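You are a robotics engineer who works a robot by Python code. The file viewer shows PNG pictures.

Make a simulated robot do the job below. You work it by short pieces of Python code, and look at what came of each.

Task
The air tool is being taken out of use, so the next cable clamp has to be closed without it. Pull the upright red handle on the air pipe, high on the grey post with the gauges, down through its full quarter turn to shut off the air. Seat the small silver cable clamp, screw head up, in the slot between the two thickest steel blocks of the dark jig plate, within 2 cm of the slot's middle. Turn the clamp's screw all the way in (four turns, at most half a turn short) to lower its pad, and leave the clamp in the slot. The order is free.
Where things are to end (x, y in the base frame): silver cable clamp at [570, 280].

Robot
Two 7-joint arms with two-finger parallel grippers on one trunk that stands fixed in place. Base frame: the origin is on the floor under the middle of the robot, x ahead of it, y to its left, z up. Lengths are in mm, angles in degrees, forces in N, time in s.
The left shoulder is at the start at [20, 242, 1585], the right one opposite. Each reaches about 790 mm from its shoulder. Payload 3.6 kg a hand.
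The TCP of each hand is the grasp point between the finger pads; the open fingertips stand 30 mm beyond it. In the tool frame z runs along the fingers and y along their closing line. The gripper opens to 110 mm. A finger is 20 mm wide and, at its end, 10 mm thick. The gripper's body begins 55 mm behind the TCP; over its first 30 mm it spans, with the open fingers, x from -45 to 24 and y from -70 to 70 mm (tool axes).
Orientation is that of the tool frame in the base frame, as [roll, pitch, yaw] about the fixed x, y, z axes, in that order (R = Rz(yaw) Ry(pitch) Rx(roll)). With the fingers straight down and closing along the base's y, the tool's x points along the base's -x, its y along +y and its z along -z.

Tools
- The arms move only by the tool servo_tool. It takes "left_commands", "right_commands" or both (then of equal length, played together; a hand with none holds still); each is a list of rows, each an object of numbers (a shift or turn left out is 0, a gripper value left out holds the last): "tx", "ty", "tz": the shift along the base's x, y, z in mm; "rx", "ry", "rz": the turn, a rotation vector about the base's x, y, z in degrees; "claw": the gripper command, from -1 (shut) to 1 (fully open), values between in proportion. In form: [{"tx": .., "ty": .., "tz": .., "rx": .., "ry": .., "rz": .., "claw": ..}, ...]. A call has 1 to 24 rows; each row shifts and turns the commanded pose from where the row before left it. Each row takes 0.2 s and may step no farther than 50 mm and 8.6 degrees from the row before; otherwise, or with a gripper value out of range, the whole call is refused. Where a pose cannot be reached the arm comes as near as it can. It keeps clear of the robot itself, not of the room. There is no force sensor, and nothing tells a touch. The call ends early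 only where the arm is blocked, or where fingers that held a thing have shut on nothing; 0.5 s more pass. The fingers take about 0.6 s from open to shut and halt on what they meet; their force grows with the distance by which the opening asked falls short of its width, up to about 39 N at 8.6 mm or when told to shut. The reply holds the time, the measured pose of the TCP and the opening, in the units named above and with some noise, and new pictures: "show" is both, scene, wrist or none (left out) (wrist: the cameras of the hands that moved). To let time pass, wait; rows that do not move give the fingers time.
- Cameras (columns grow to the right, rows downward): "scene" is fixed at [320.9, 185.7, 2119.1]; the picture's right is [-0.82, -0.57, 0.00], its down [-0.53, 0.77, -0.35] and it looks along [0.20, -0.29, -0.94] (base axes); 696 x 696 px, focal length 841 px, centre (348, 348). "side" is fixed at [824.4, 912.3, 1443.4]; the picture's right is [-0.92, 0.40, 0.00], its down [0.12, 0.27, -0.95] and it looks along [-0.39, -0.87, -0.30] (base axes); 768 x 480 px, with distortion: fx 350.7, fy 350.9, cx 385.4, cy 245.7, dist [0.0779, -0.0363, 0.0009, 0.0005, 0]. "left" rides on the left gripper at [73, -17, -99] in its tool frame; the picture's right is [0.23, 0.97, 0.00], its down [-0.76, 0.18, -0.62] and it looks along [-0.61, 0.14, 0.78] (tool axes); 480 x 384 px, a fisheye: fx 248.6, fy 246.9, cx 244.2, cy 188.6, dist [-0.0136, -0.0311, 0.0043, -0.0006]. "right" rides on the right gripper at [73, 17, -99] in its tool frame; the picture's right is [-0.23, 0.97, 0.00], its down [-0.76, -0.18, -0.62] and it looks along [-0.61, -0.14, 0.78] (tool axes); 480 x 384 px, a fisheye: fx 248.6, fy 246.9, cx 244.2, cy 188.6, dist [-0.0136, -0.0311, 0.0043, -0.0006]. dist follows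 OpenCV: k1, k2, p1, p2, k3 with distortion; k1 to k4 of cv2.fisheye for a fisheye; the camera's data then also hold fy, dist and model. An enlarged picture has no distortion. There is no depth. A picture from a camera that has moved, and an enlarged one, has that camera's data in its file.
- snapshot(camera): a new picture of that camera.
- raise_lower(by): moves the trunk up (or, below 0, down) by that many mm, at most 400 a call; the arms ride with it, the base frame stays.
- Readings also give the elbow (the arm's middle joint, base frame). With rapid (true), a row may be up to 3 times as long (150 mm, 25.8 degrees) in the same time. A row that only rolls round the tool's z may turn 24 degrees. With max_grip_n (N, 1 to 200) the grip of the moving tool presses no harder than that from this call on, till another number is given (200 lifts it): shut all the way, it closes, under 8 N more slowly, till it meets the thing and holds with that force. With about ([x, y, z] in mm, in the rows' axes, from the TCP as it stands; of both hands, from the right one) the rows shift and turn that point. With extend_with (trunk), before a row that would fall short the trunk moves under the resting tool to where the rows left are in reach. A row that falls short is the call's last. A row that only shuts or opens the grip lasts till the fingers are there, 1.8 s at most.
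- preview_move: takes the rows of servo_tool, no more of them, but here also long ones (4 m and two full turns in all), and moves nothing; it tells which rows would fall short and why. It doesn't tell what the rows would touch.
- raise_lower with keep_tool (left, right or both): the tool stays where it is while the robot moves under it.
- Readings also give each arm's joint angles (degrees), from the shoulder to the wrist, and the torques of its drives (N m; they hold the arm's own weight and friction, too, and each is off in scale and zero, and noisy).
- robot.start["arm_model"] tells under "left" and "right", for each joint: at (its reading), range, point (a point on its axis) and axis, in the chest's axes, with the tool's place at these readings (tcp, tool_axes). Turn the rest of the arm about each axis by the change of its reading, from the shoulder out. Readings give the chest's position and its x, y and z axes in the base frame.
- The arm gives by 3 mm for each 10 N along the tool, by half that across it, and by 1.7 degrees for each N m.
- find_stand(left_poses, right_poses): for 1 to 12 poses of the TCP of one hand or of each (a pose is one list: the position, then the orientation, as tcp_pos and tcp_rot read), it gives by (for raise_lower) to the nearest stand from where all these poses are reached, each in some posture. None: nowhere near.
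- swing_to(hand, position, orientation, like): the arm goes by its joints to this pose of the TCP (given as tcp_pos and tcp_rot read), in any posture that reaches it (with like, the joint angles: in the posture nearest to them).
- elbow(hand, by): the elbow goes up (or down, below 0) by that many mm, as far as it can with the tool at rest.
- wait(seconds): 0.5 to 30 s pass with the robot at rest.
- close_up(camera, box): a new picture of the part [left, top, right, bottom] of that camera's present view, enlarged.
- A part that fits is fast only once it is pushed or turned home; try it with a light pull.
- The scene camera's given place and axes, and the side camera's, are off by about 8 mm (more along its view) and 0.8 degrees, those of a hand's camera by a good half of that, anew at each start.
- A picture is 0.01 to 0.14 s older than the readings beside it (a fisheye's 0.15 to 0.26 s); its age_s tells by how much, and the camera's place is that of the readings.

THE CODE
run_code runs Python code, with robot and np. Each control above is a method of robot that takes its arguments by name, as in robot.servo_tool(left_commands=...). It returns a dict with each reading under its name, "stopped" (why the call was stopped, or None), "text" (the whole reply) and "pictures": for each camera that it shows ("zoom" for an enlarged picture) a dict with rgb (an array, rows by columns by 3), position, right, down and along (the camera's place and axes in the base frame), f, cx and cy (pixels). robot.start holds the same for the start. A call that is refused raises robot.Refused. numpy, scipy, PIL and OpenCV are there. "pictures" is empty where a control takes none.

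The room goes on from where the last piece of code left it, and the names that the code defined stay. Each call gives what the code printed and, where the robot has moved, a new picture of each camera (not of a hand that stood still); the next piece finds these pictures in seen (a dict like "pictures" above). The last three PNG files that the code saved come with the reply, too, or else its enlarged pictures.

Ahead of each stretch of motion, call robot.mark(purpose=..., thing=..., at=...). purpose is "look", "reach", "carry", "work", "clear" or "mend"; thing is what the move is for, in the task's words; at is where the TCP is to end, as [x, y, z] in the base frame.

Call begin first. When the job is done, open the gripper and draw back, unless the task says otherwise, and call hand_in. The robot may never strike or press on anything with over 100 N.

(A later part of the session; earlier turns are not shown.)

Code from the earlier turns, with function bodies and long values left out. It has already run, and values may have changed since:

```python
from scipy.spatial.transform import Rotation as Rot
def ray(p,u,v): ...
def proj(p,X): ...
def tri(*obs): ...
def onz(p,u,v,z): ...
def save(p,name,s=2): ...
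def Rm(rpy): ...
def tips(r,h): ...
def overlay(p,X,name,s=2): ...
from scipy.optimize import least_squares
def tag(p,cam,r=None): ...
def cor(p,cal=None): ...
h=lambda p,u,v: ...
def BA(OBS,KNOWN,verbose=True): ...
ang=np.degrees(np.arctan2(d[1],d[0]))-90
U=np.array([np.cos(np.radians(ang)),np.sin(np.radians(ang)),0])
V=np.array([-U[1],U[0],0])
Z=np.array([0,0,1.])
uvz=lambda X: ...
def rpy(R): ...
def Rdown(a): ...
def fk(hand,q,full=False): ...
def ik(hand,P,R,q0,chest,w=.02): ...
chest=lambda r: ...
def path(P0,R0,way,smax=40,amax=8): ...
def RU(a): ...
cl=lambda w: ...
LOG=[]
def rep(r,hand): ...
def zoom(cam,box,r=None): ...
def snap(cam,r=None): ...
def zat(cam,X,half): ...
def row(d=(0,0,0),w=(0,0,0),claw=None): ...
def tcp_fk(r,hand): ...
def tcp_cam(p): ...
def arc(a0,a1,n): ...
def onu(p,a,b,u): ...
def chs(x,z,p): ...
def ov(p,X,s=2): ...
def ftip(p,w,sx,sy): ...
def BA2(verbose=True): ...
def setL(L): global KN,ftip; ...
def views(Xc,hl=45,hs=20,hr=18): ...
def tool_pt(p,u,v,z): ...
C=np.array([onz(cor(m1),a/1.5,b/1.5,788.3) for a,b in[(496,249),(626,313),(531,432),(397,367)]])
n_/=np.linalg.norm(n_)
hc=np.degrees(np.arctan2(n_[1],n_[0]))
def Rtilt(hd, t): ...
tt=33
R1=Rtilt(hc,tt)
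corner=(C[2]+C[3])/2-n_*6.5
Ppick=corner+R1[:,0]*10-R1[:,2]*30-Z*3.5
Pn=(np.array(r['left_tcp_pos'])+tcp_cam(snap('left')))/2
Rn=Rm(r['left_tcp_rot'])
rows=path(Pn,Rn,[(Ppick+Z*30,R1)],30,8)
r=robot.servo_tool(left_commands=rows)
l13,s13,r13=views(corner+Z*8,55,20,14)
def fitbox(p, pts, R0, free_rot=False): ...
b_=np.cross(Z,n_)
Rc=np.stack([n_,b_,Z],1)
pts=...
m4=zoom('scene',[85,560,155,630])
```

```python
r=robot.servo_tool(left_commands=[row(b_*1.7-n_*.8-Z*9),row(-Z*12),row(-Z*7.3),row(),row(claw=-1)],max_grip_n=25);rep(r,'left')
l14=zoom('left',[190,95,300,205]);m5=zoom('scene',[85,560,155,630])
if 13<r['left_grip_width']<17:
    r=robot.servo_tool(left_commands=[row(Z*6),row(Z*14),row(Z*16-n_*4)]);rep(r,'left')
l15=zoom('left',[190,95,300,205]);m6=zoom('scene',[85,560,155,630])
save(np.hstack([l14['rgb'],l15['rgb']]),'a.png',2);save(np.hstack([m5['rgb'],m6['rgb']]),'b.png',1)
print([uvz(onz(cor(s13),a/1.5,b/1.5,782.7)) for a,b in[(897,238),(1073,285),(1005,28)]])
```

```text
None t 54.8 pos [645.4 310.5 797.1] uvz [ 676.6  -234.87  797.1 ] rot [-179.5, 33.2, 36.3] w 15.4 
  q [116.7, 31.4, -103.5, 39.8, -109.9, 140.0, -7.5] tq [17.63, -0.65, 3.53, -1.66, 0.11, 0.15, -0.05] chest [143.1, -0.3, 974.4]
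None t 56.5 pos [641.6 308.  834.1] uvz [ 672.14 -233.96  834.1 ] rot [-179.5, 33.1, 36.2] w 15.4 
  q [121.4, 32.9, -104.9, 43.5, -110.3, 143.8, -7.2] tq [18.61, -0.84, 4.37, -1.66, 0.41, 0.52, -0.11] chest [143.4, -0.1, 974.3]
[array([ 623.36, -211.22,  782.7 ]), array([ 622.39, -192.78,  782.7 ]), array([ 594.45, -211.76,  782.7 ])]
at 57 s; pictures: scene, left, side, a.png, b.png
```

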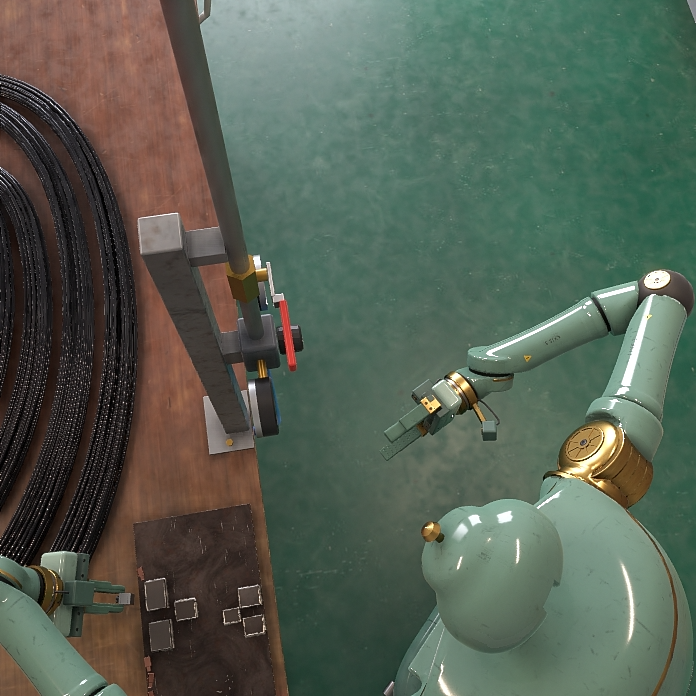

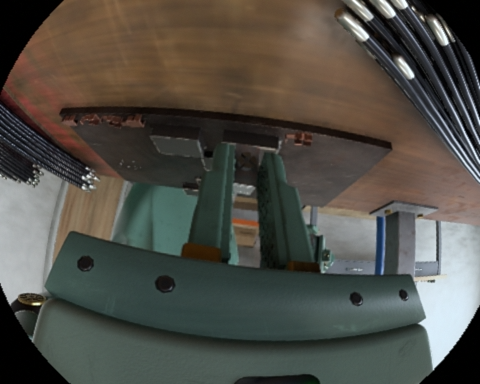

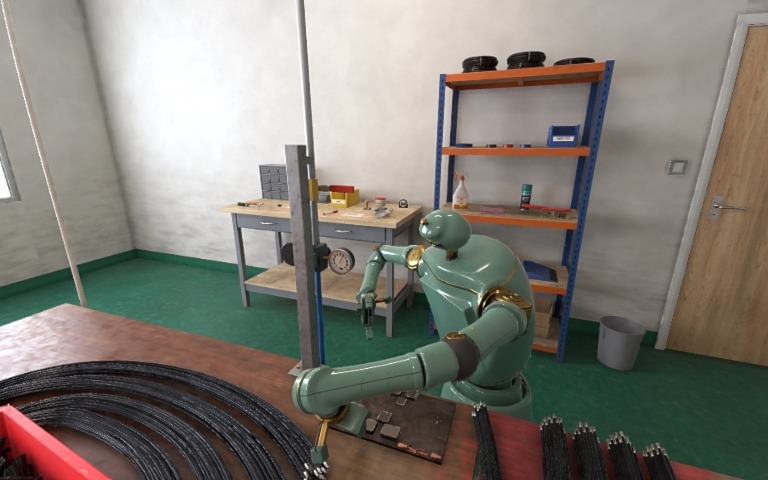

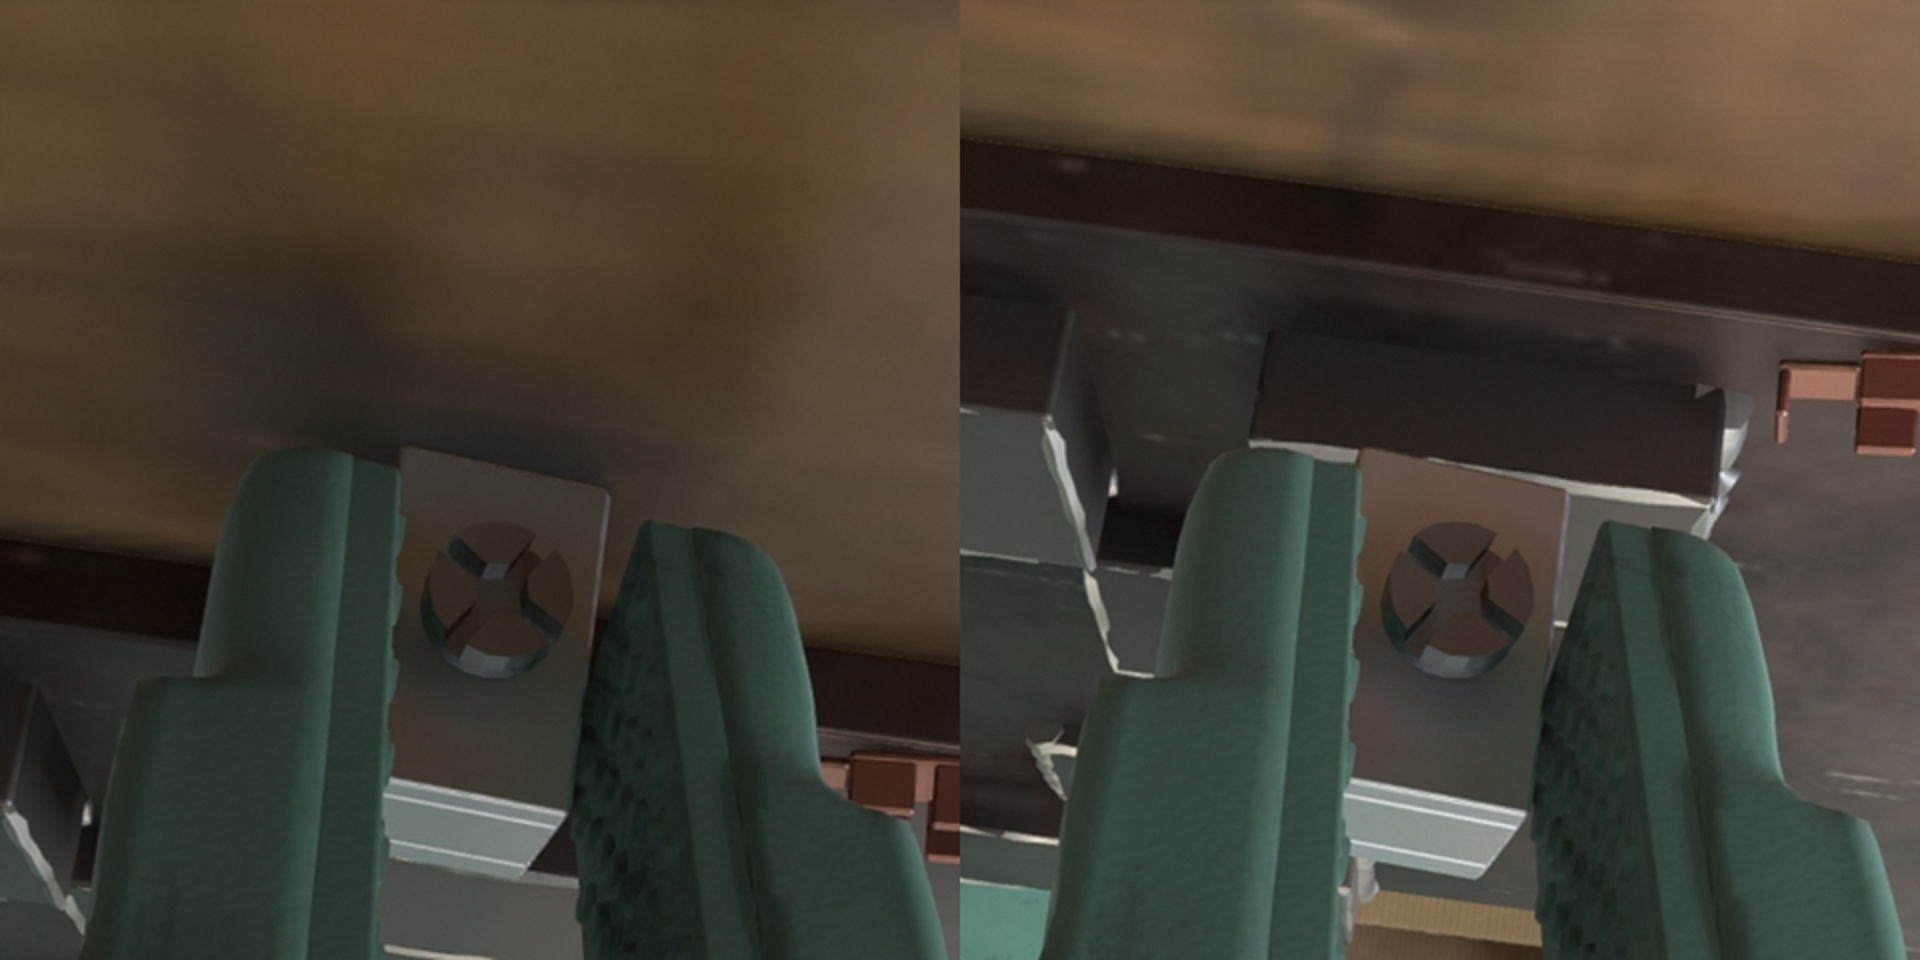

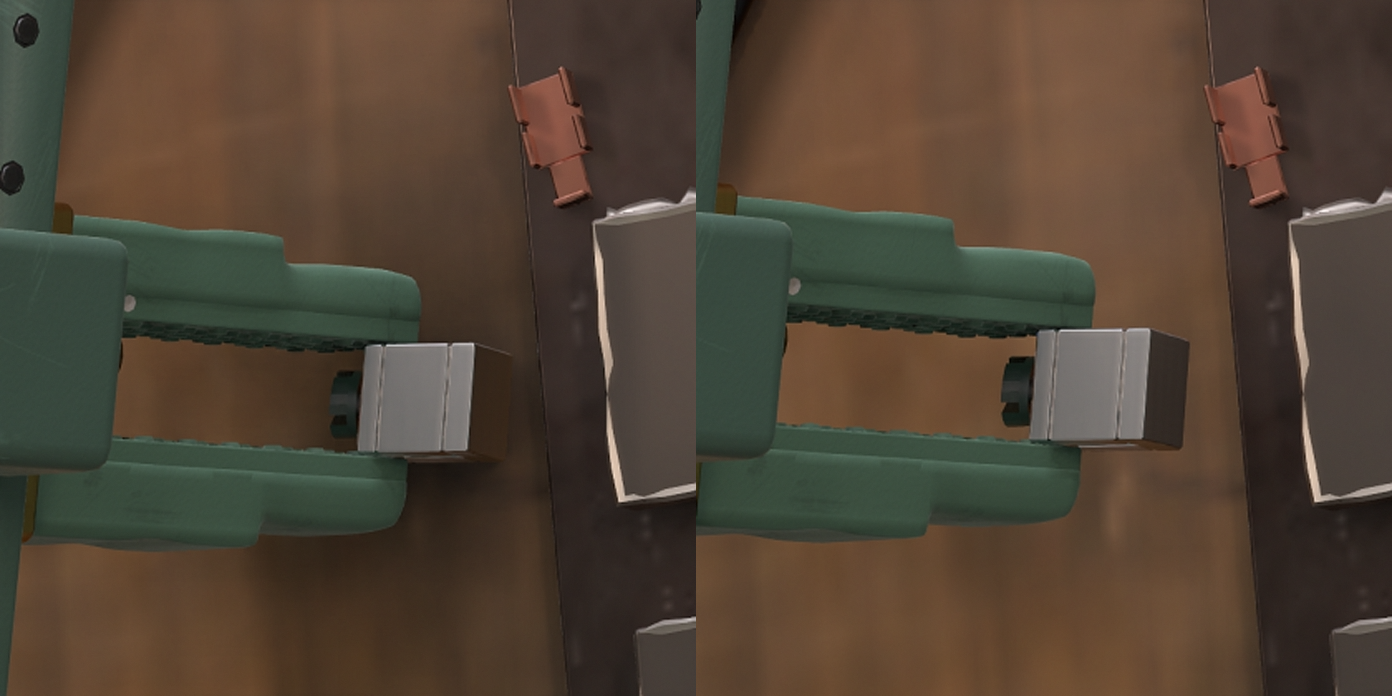

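```python
SL=U*608.2-V*202.3;hs=ang+.6
tc=np.array([-10,0,30])+R1.T@(n_*6.7-Z*3.8)
Pn=(np.array(r['left_tcp_pos'])+tcp_cam(l15))/2;X0=Pn+R1@tc;X1=SL+Z*804.5
way=[]
for s in np.linspace(0,1,15)[1:]:
    s=.6*s+.4*(3*s*s-2*s**3)
    R=Rtilt(hc+(hs-hc)*s,33-90*s);way.append((X0+(X1-X0)*s+Z*14*np.sin(np.pi*s)-R@tc,R))
rows=path(Pn,R1,way,40,8.5);R2=way[-1][1]
pv=robot.preview_move(left_commands=rows+[row(-Z*20)])['text'];print(len(rows),pv)
if 'every row' in pv:
    robot.mark(purpose='mend',thing='silver cable clamp',at=(way[-1][0]-Z*18).tolist())
    r=robot.servo_tool(left_commands=rows);rep(r,'left')
    l16,s16,r16=views(SL+Z*790,55,16,14);print(tcp_cam(l16),rpy(R2))
```

```text
14 every row is in reach
None t 59.8 pos [559.1 268.8 821.1] uvz [ 586.   -203.59  821.1 ] rot [-179.7, -56.8, 45.3] w 15.4 
  q [145.5, 31.3, -134.3, 131.4, -163.5, 120.5, 102.3] tq [12.85, -1.3, 5.09, -1.94, -0.4, 0.2, -0.12] chest [143.7, -0.3, 973.3]
[558.42 269.83 822.76] [180.0, -56.99999999999999, 45.43520814722376]
at 60 s; pictures: scene, left, side, a.png, b.png, c.png
```

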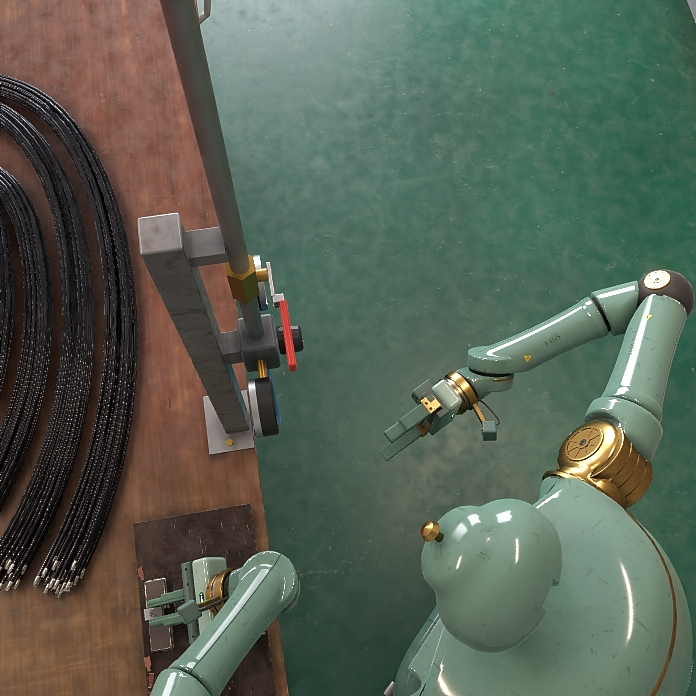

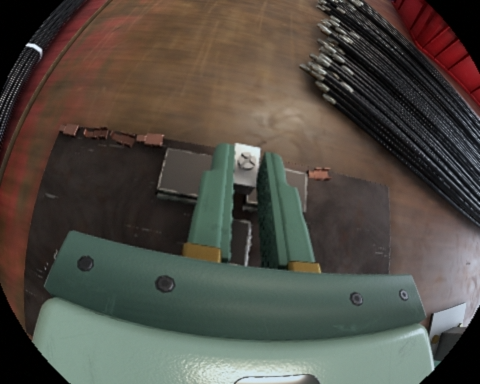

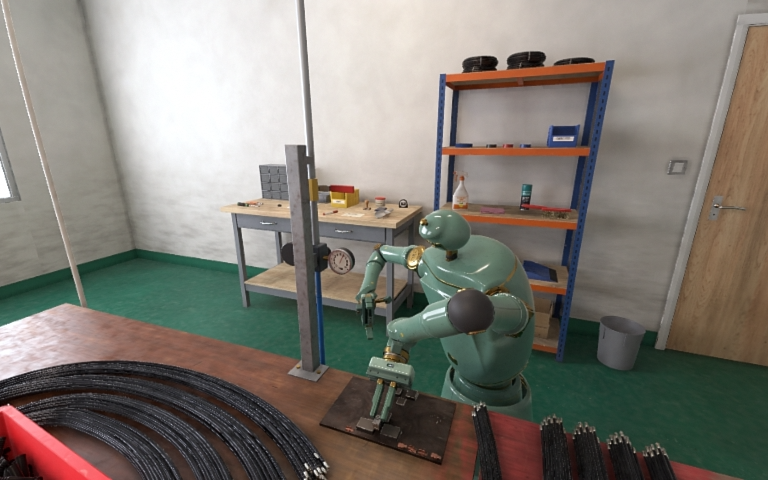

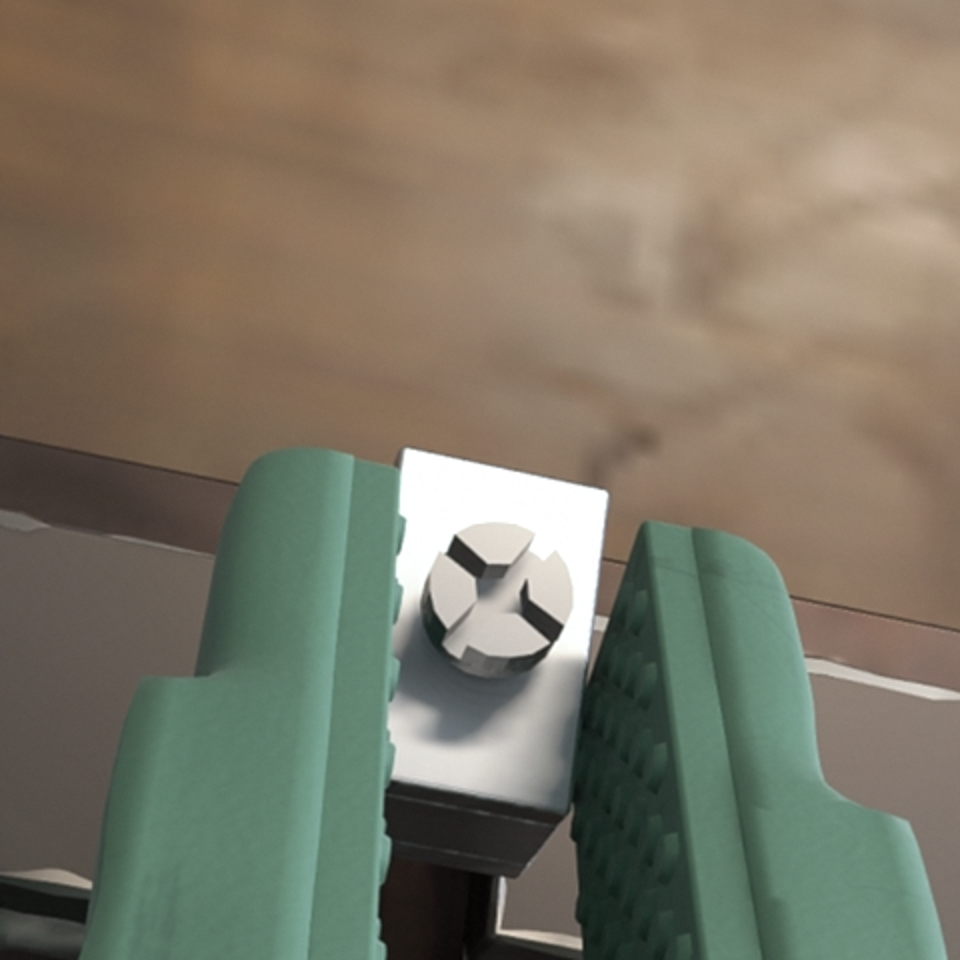

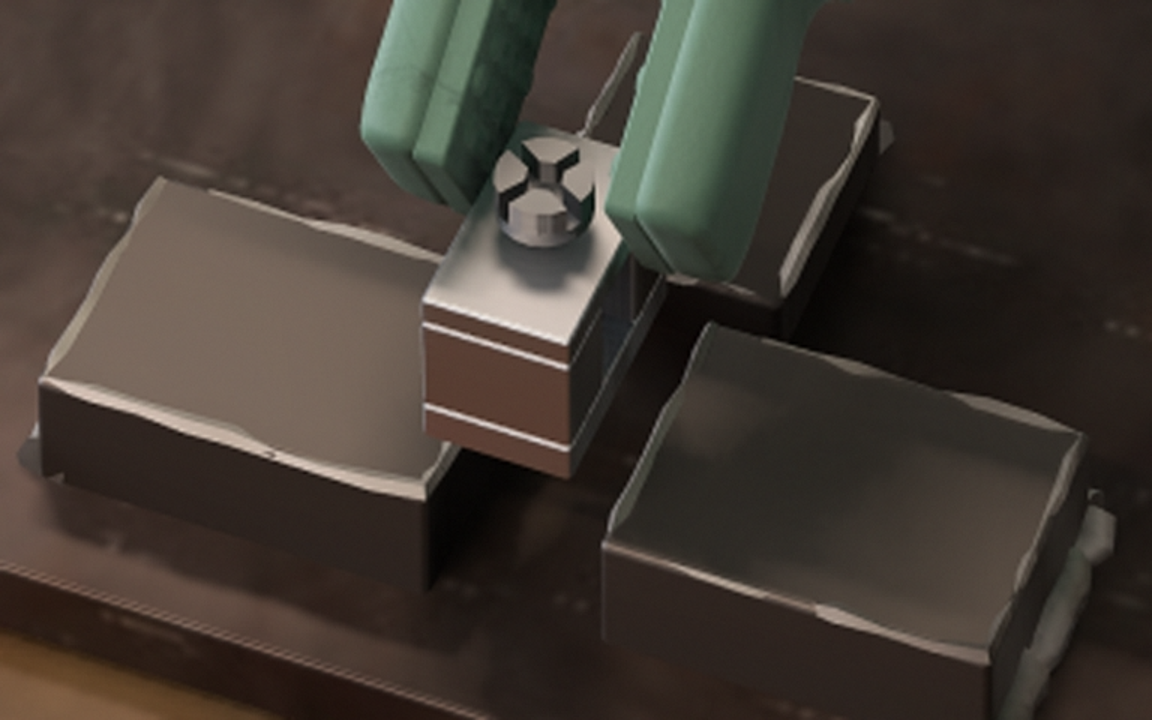

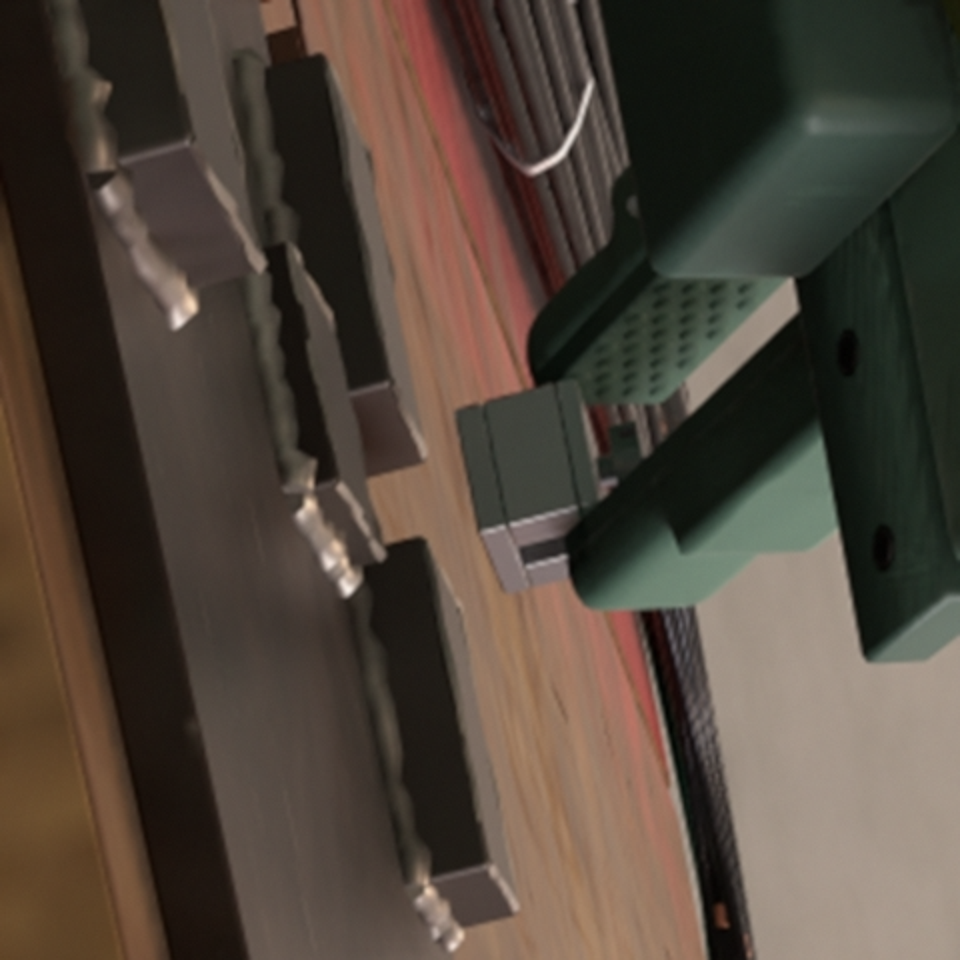

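```python
t2=lambda s,a,rr,b:uvz(tri((cor(s),a[0]/1.5,a[1]/1.5),h(cor(rr),*b))[0])
print('clamp far -',t2(s16,(425,434),r16,(509,594)),'near +',t2(s16,(666,298),r16,(457,411)))
print('B0',t2(s16,(603,544),r16,(427,459)),'B1',t2(s16,(707,322),r16,(389,382)),'A0',t2(s16,(39,378),r16,(518,912)),'A1',t2(s16,(161,177),r16,(492,865)))
for nm,uv,u in [('cb+',(457,411),595.5),('cb-',(481,532),595.5),('B1',(389,382),593),('A2',(421,537),593.5),('finger',(567,543),604),('finger+',(527,350),604)]:print(nm,uvz(onu(r16,uv[0]/2,uv[1]/2,u)))
for nm,uv in [('A3t',(428,498)),('B0t',(603,544)),('cb-',(425,434)),('cb+',(570,477))]:print(nm,uvz(onu(s16,uv[0]/1.5,uv[1]/1.5,623 if nm[0]!='c' else 621.3)))
```

```text
clamp far - [ 621.31 -212.04  788.4 ] near + [ 596.09 -196.56  788.2 ]
B0 [ 620.41 -192.95  780.9 ] B1 [ 589.93 -193.82  780.6 ] A0 [ 621.86 -253.9   780.8 ] A1 [ 593.15 -254.13  781.1 ]
cb+ [ 595.5  -196.59  788.24]
cb- [ 595.5  -211.89  788.22]
B1 [ 593.   -191.91  780.3 ]
A2 [ 593.5  -211.28  780.34]
finger [ 604.   -213.12  798.78]
finger+ [ 604.   -188.35  798.49]
A3t [ 623.   -211.23  782.38]
B0t [ 623.   -192.48  783.51]
cb- [ 621.3  -212.22  788.37]
cb+ [ 621.3  -196.67  788.66]
at 60 s; pictures: none, as the robot has not moved
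```

```python
r=robot.servo_tool(left_commands=[row(V*1.7-U*2.6-Z*3),row(-Z*3),row(-Z*4),row(-Z*4),row(-Z*3.2)]);rep(r,'left')
l17,s17,r17=views(SL+Z*785,55,16,14)
```

```text
None t 61.2 pos [554.9 267.8 805.7] uvz [ 582.32 -201.34  805.7 ] rot [-179.8, -57.1, 45.4] w 15.4 
  q [143.7, 28.8, -137.3, 131.0, -164.1, 118.7, 107.2] tq [12.88, -0.92, 4.91, -1.21, -0.44, 0.22, -0.06] chest [141.2, -1.5, 975.9]
at 61 s; pictures: scene, left, side, a.png, b.png, c.png
```

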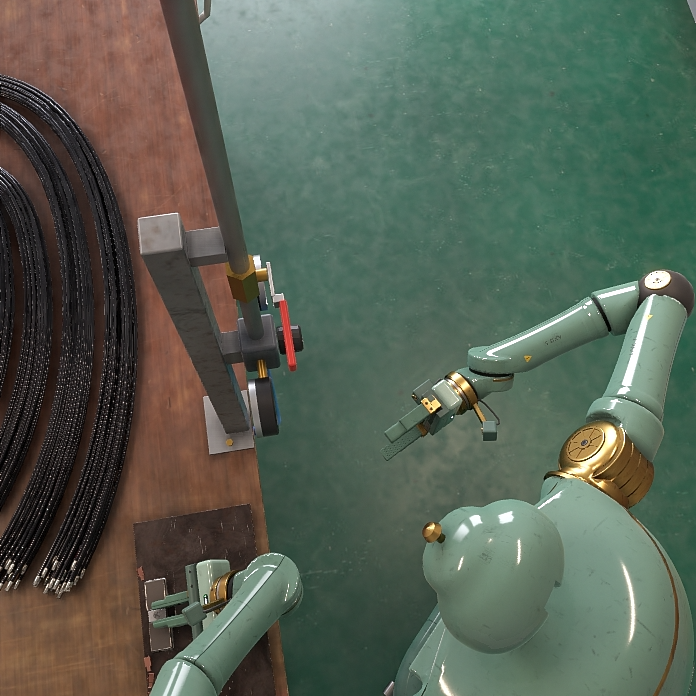

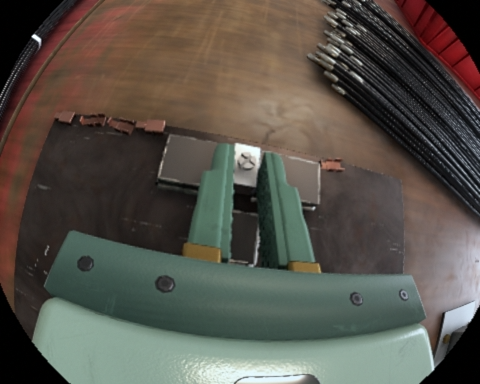

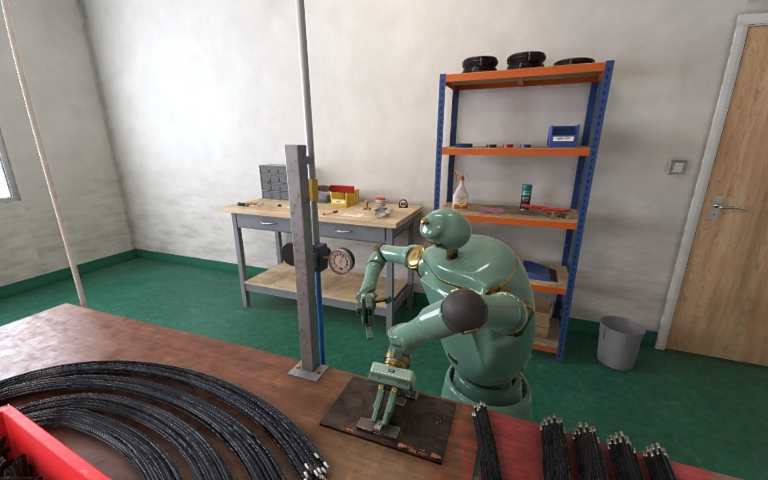

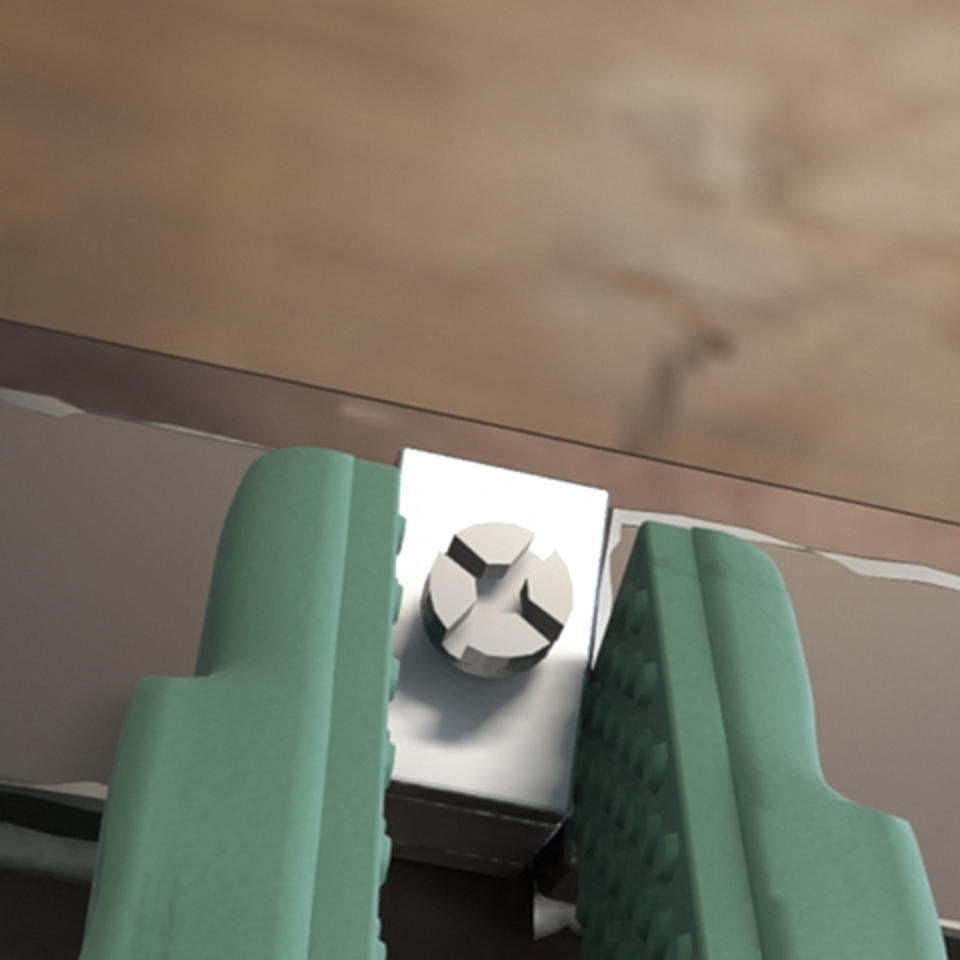

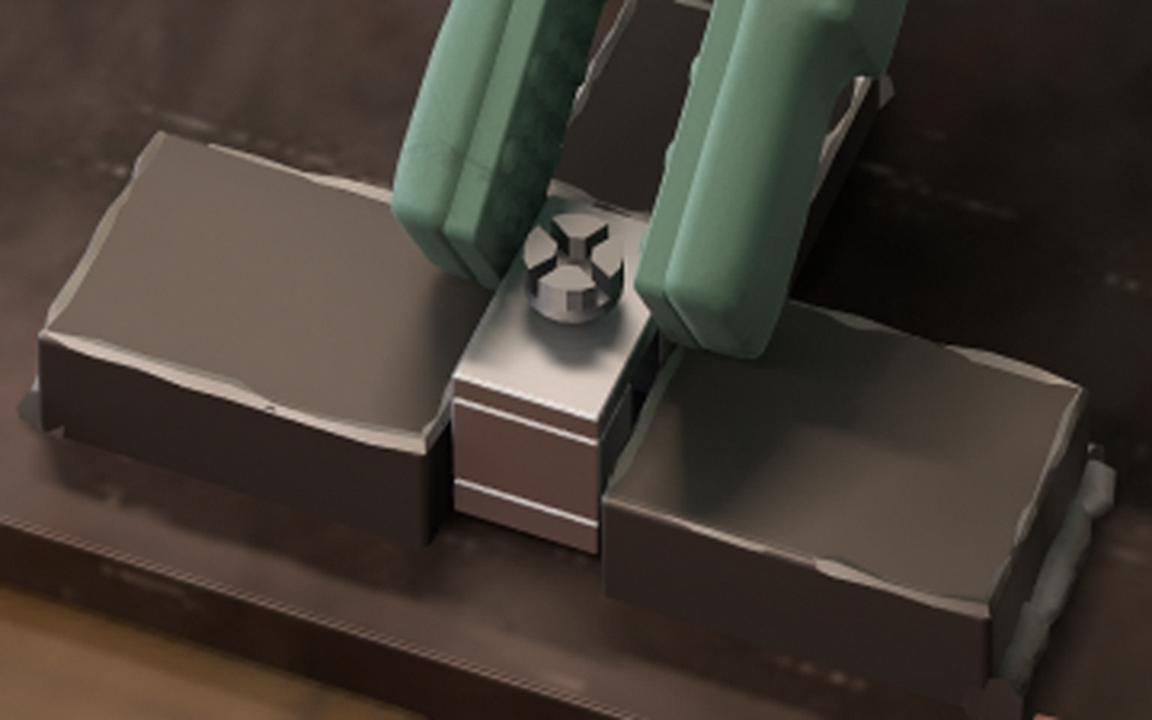

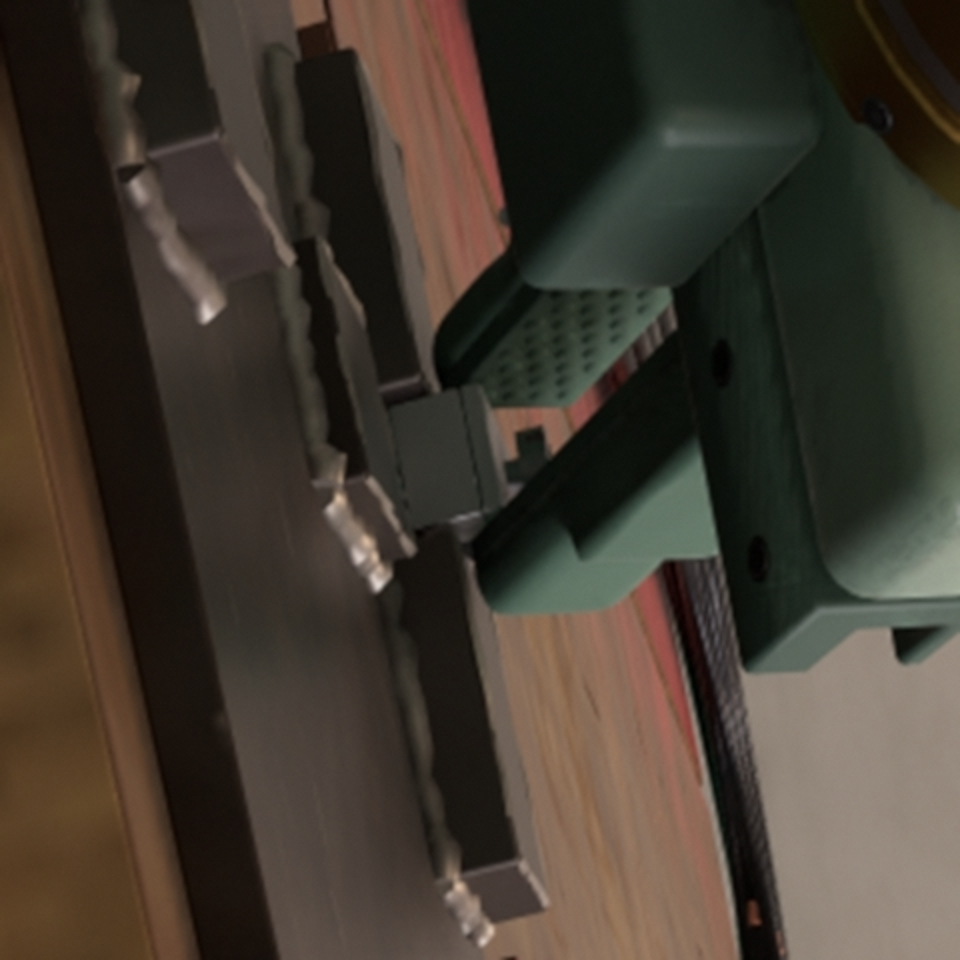

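```python
Pn=(np.array(r['left_tcp_pos'])+tcp_cam(l17))/2
r=robot.servo_tool(left_commands=[row(claw=cl(25))]);rep(r,'left')
if r['left_grip_width']>21:
    robot.mark(purpose='reach',thing="clamp's screw",at=[float(SL[0]),float(SL[1]),815])
    R3=Rdown(hs+94);w=Rot.from_matrix(R3@R2.T).as_rotvec();X0=Pn+Z*24+R2[:,2]*30;X1=SL-U*1.5+Z*799
    way=[]
    for s in np.linspace(0,1,15)[1:]:
        R=Rot.from_rotvec(w*s).as_matrix()@R2;way.append((X0+(X1-X0)*s+Z*8*np.sin(np.pi*s)-R[:,2]*30,R))
    rows=[row(Z*8),row(Z*16)]+path(Pn+Z*24,R2,way,40,8.5)
    pv=robot.preview_move(left_commands=rows)['text'];print(len(rows),pv)
    if 'every row' in pv:
        r=robot.servo_tool(left_commands=rows);rep(r,'left')
l18,s18,r18=views(SL+Z*785,55,16,14);print(uvz(tcp_cam(l18)))
```

```text
None t 62.0 pos [554.8 267.8 805.6] uvz [ 582.25 -201.27  805.6 ] rot [-179.8, -57.1, 45.4] w 25.5 
  q [143.7, 28.8, -137.3, 131.1, -164.2, 118.8, 107.2] tq [12.45, -1.8, 3.87, -0.9, -0.27, 0.2, -0.05] chest [141.3, -1.5, 975.9]
16 every row is in reach
None t 65.7 pos [573.3 285.2 827.9] uvz [ 607.63 -201.97  827.9 ] rot [-179.9, 0.0, 139.9] w 25.5 
  q [119.9, 54.9, -89.5, 103.2, -123.9, 116.8, 149.4] tq [13.14, -0.94, 6.54, -0.67, 0.08, -0.03, -0.08] chest [141.4, -1.4, 975.8]
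[ 606.81 -201.64  828.77]
at 66 s; pictures: scene, left, side, a.png, b.png, c.png
```

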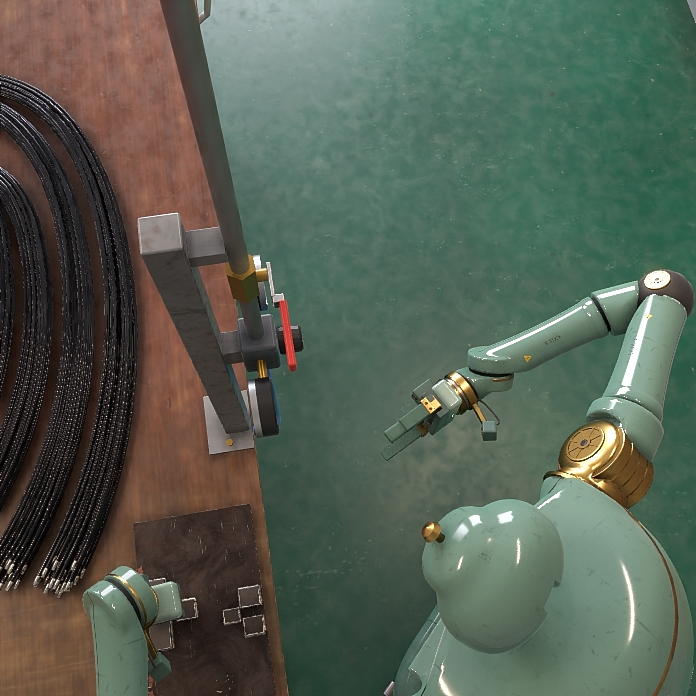

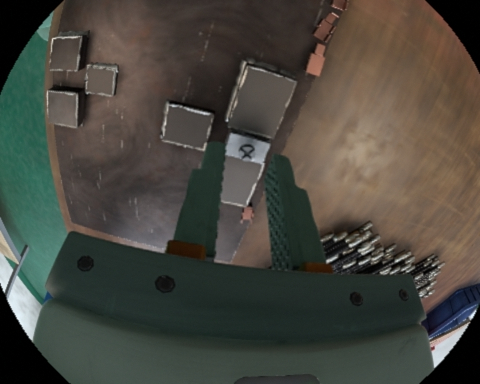

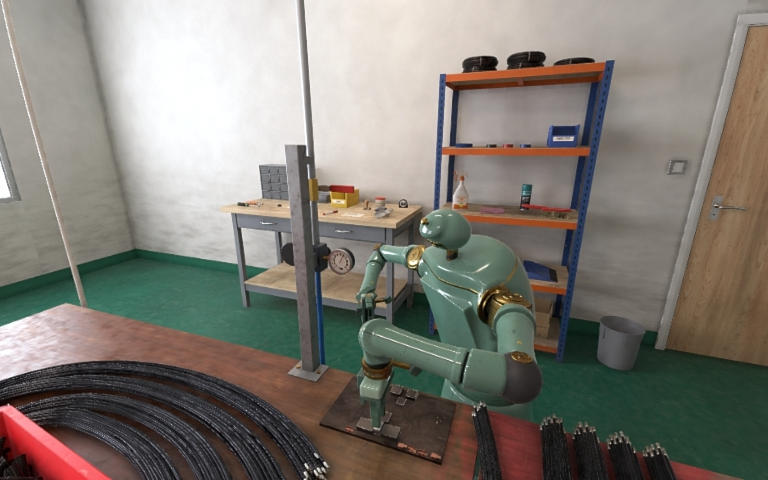

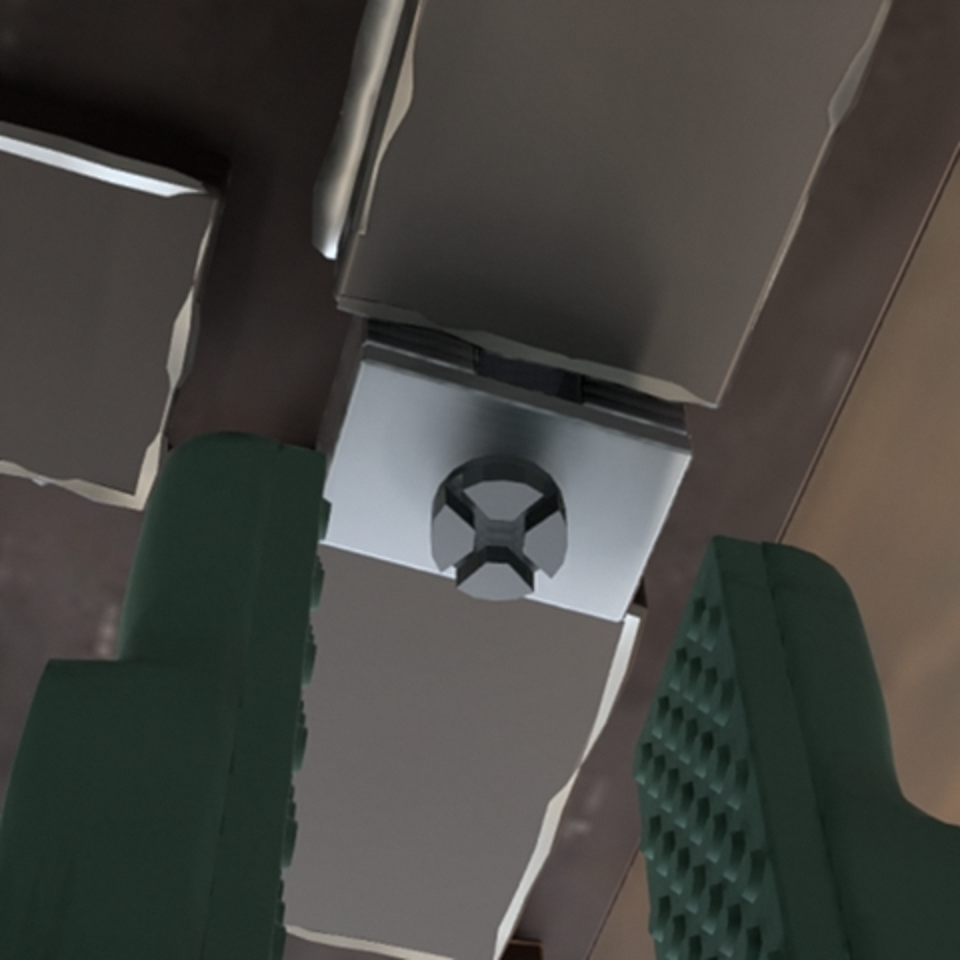

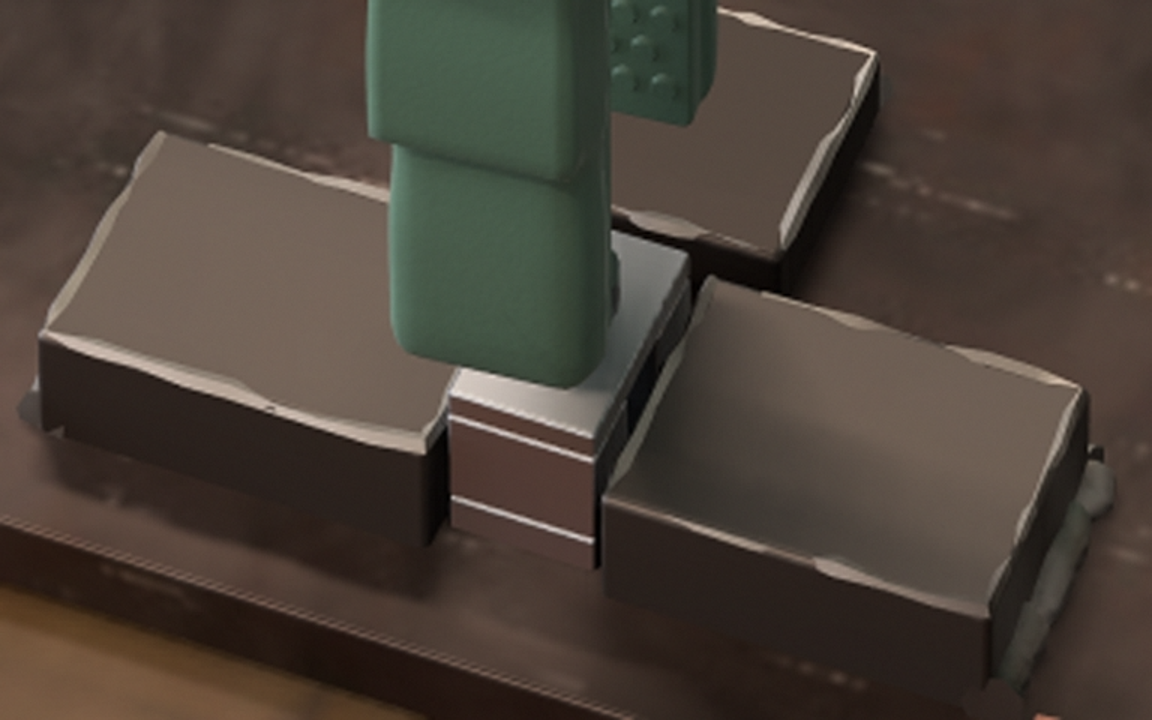

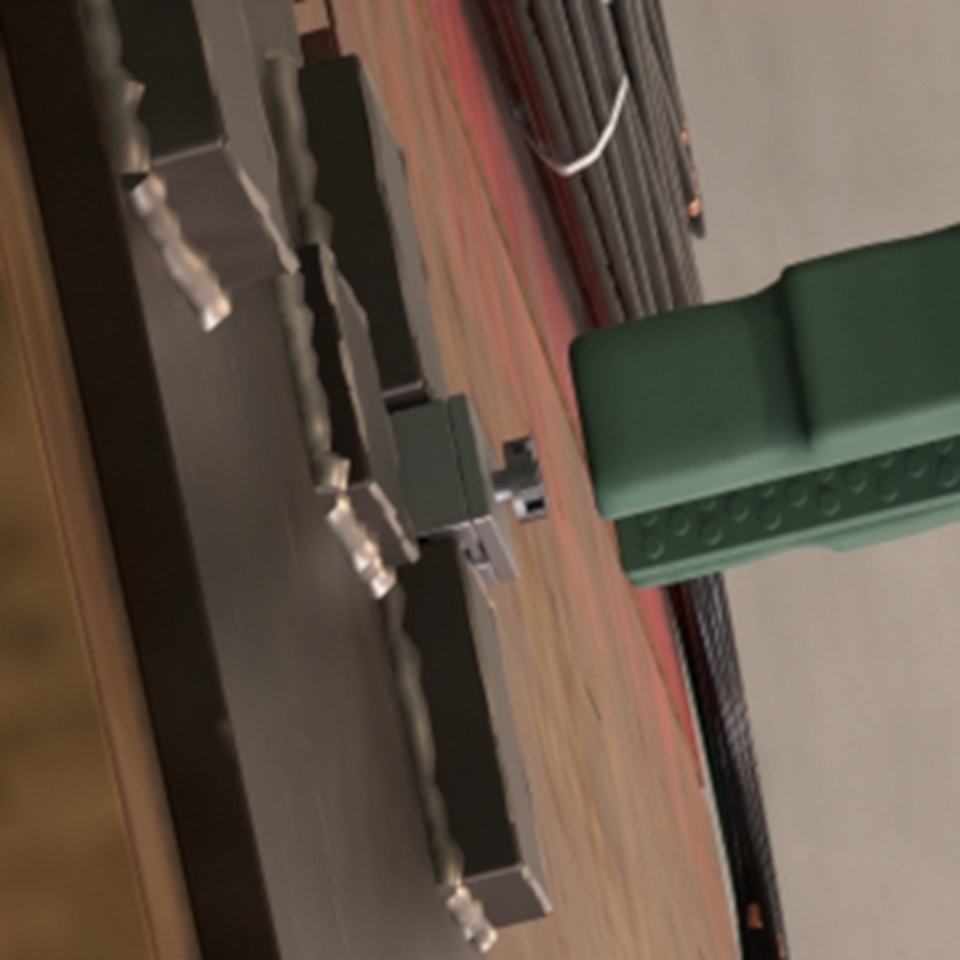

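```python
for nm,uv,u in [('ct+',(465,395),594.5),('ct-',(491,515),594.5),('head top',(538,478),607),('head bot',(511,482),607),('fing near',(569,343),587),('fing near2',(601,518),587),('fing far',(632,587),621)]:print(nm,uvz(onu(r18,uv[0]/2,uv[1]/2,u)))
for z in(45,45.5,46):
    c=np.array([tool_pt(l18,a/2,b/2,z) for a,b in[(362,357),(691,455),(621,621)]]);print(z,(c[0]+c[2])/2,np.linalg.norm(c[0]-c[1]),tool_pt(l18,499/2,541/2,z-6.8),'slot',(tool_pt(l18,338/2,308/2,z+4.3)+tool_pt(l18,645/2,606/2,z+4.3))/2)
```

```text
ct+ [ 594.5  -194.27  785.85]
ct- [ 594.5  -209.46  786.11]
head top [ 607.   -202.12  792.4 ]
head bot [ 607.   -201.73  788.66]
fing near [ 587.   -194.25  801.19]
fing near2 [ 587.   -215.83  800.91]
fing far [ 621.   -214.13  801.46]
45 [ 1.41  0.49 45.  ] 25.71207367821797 [ 1.47  0.51 38.2 ] slot [ 1.68  0.63 49.3 ]
45.5 [ 1.13  0.56 45.5 ] 25.807119454810998 [ 1.18  0.59 38.7 ] slot [ 1.41  0.7  49.8 ]
46 [ 0.86  0.64 46.  ] 25.902165231404016 [ 0.89  0.66 39.2 ] slot [ 1.14  0.77 50.3 ]
at 66 s; pictures: none, as the robot has not moved
```

```python
def stroke(dx,dy,dz,deg=312):
    global r
    R=Rm(LOG[-1]['left_tcp_rot']);d=R[:,0]*dx+R[:,1]*dy;d[2]=0
    robot.mark(purpose='work',thing="clamp's screw",at=[float(SL[0]),float(SL[1]),814.5])
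    r=robot.servo_tool(left_commands=[row(d-Z*dz*.6),row(-Z*dz*.4),row(claw=-1)],max_grip_n=36);rep(r,'left')
    a=zoom('left',[210,125,290,205]);ra=zat('right',SL+Z*788,14)
    if not 8<r['left_grip_width']<10.5:print('bad grip');return
    n=int(np.ceil((deg-8)/20))
    r=robot.servo_tool(left_commands=[row(-Z*.6,-Z*8)]+[row(w=-Z*(deg-8)/n)]*n);rep(r,'left')
    b=zoom('left',[210,125,290,205]);rb=zat('right',SL+Z*788,14);s=zat('side',SL+Z*785,16)
    save(np.hstack([a['rgb'],b['rgb']]),'a.png',1.6);save(np.hstack([ra['rgb'],rb['rgb']]),'b.png',1.6);save(s,'c.png',1.2)
    return a,b,ra,rb
K2=stroke(1.2,.7,13.6)
```

```text
None t 66.9 pos [571.7 286.1 815. ] uvz [ 607.13 -200.2   815.  ] rot [180.0, 0.0, 139.6] w 8.8 
  q [117.9, 55.3, -89.4, 103.9, -124.3, 114.9, 150.4] tq [12.02, -0.81, 6.11, -1.16, 0.02, 0.1, -0.13] chest [141.3, -1.5, 975.9]
None t 70.7 pos [571.7 286.4 815. ] uvz [ 607.35 -199.99  815.  ] rot [-179.9, 0.0, -172.0] w 8.8 
  q [139.5, 52.3, -118.2, 104.0, -105.0, 95.6, -154.3] tq [11.68, -3.96, 5.39, -1.57, 0.48, 0.09, -0.13] chest [141.3, -1.5, 975.8]
at 71 s; pictures: scene, left, side, a.png, b.png, c.png
```

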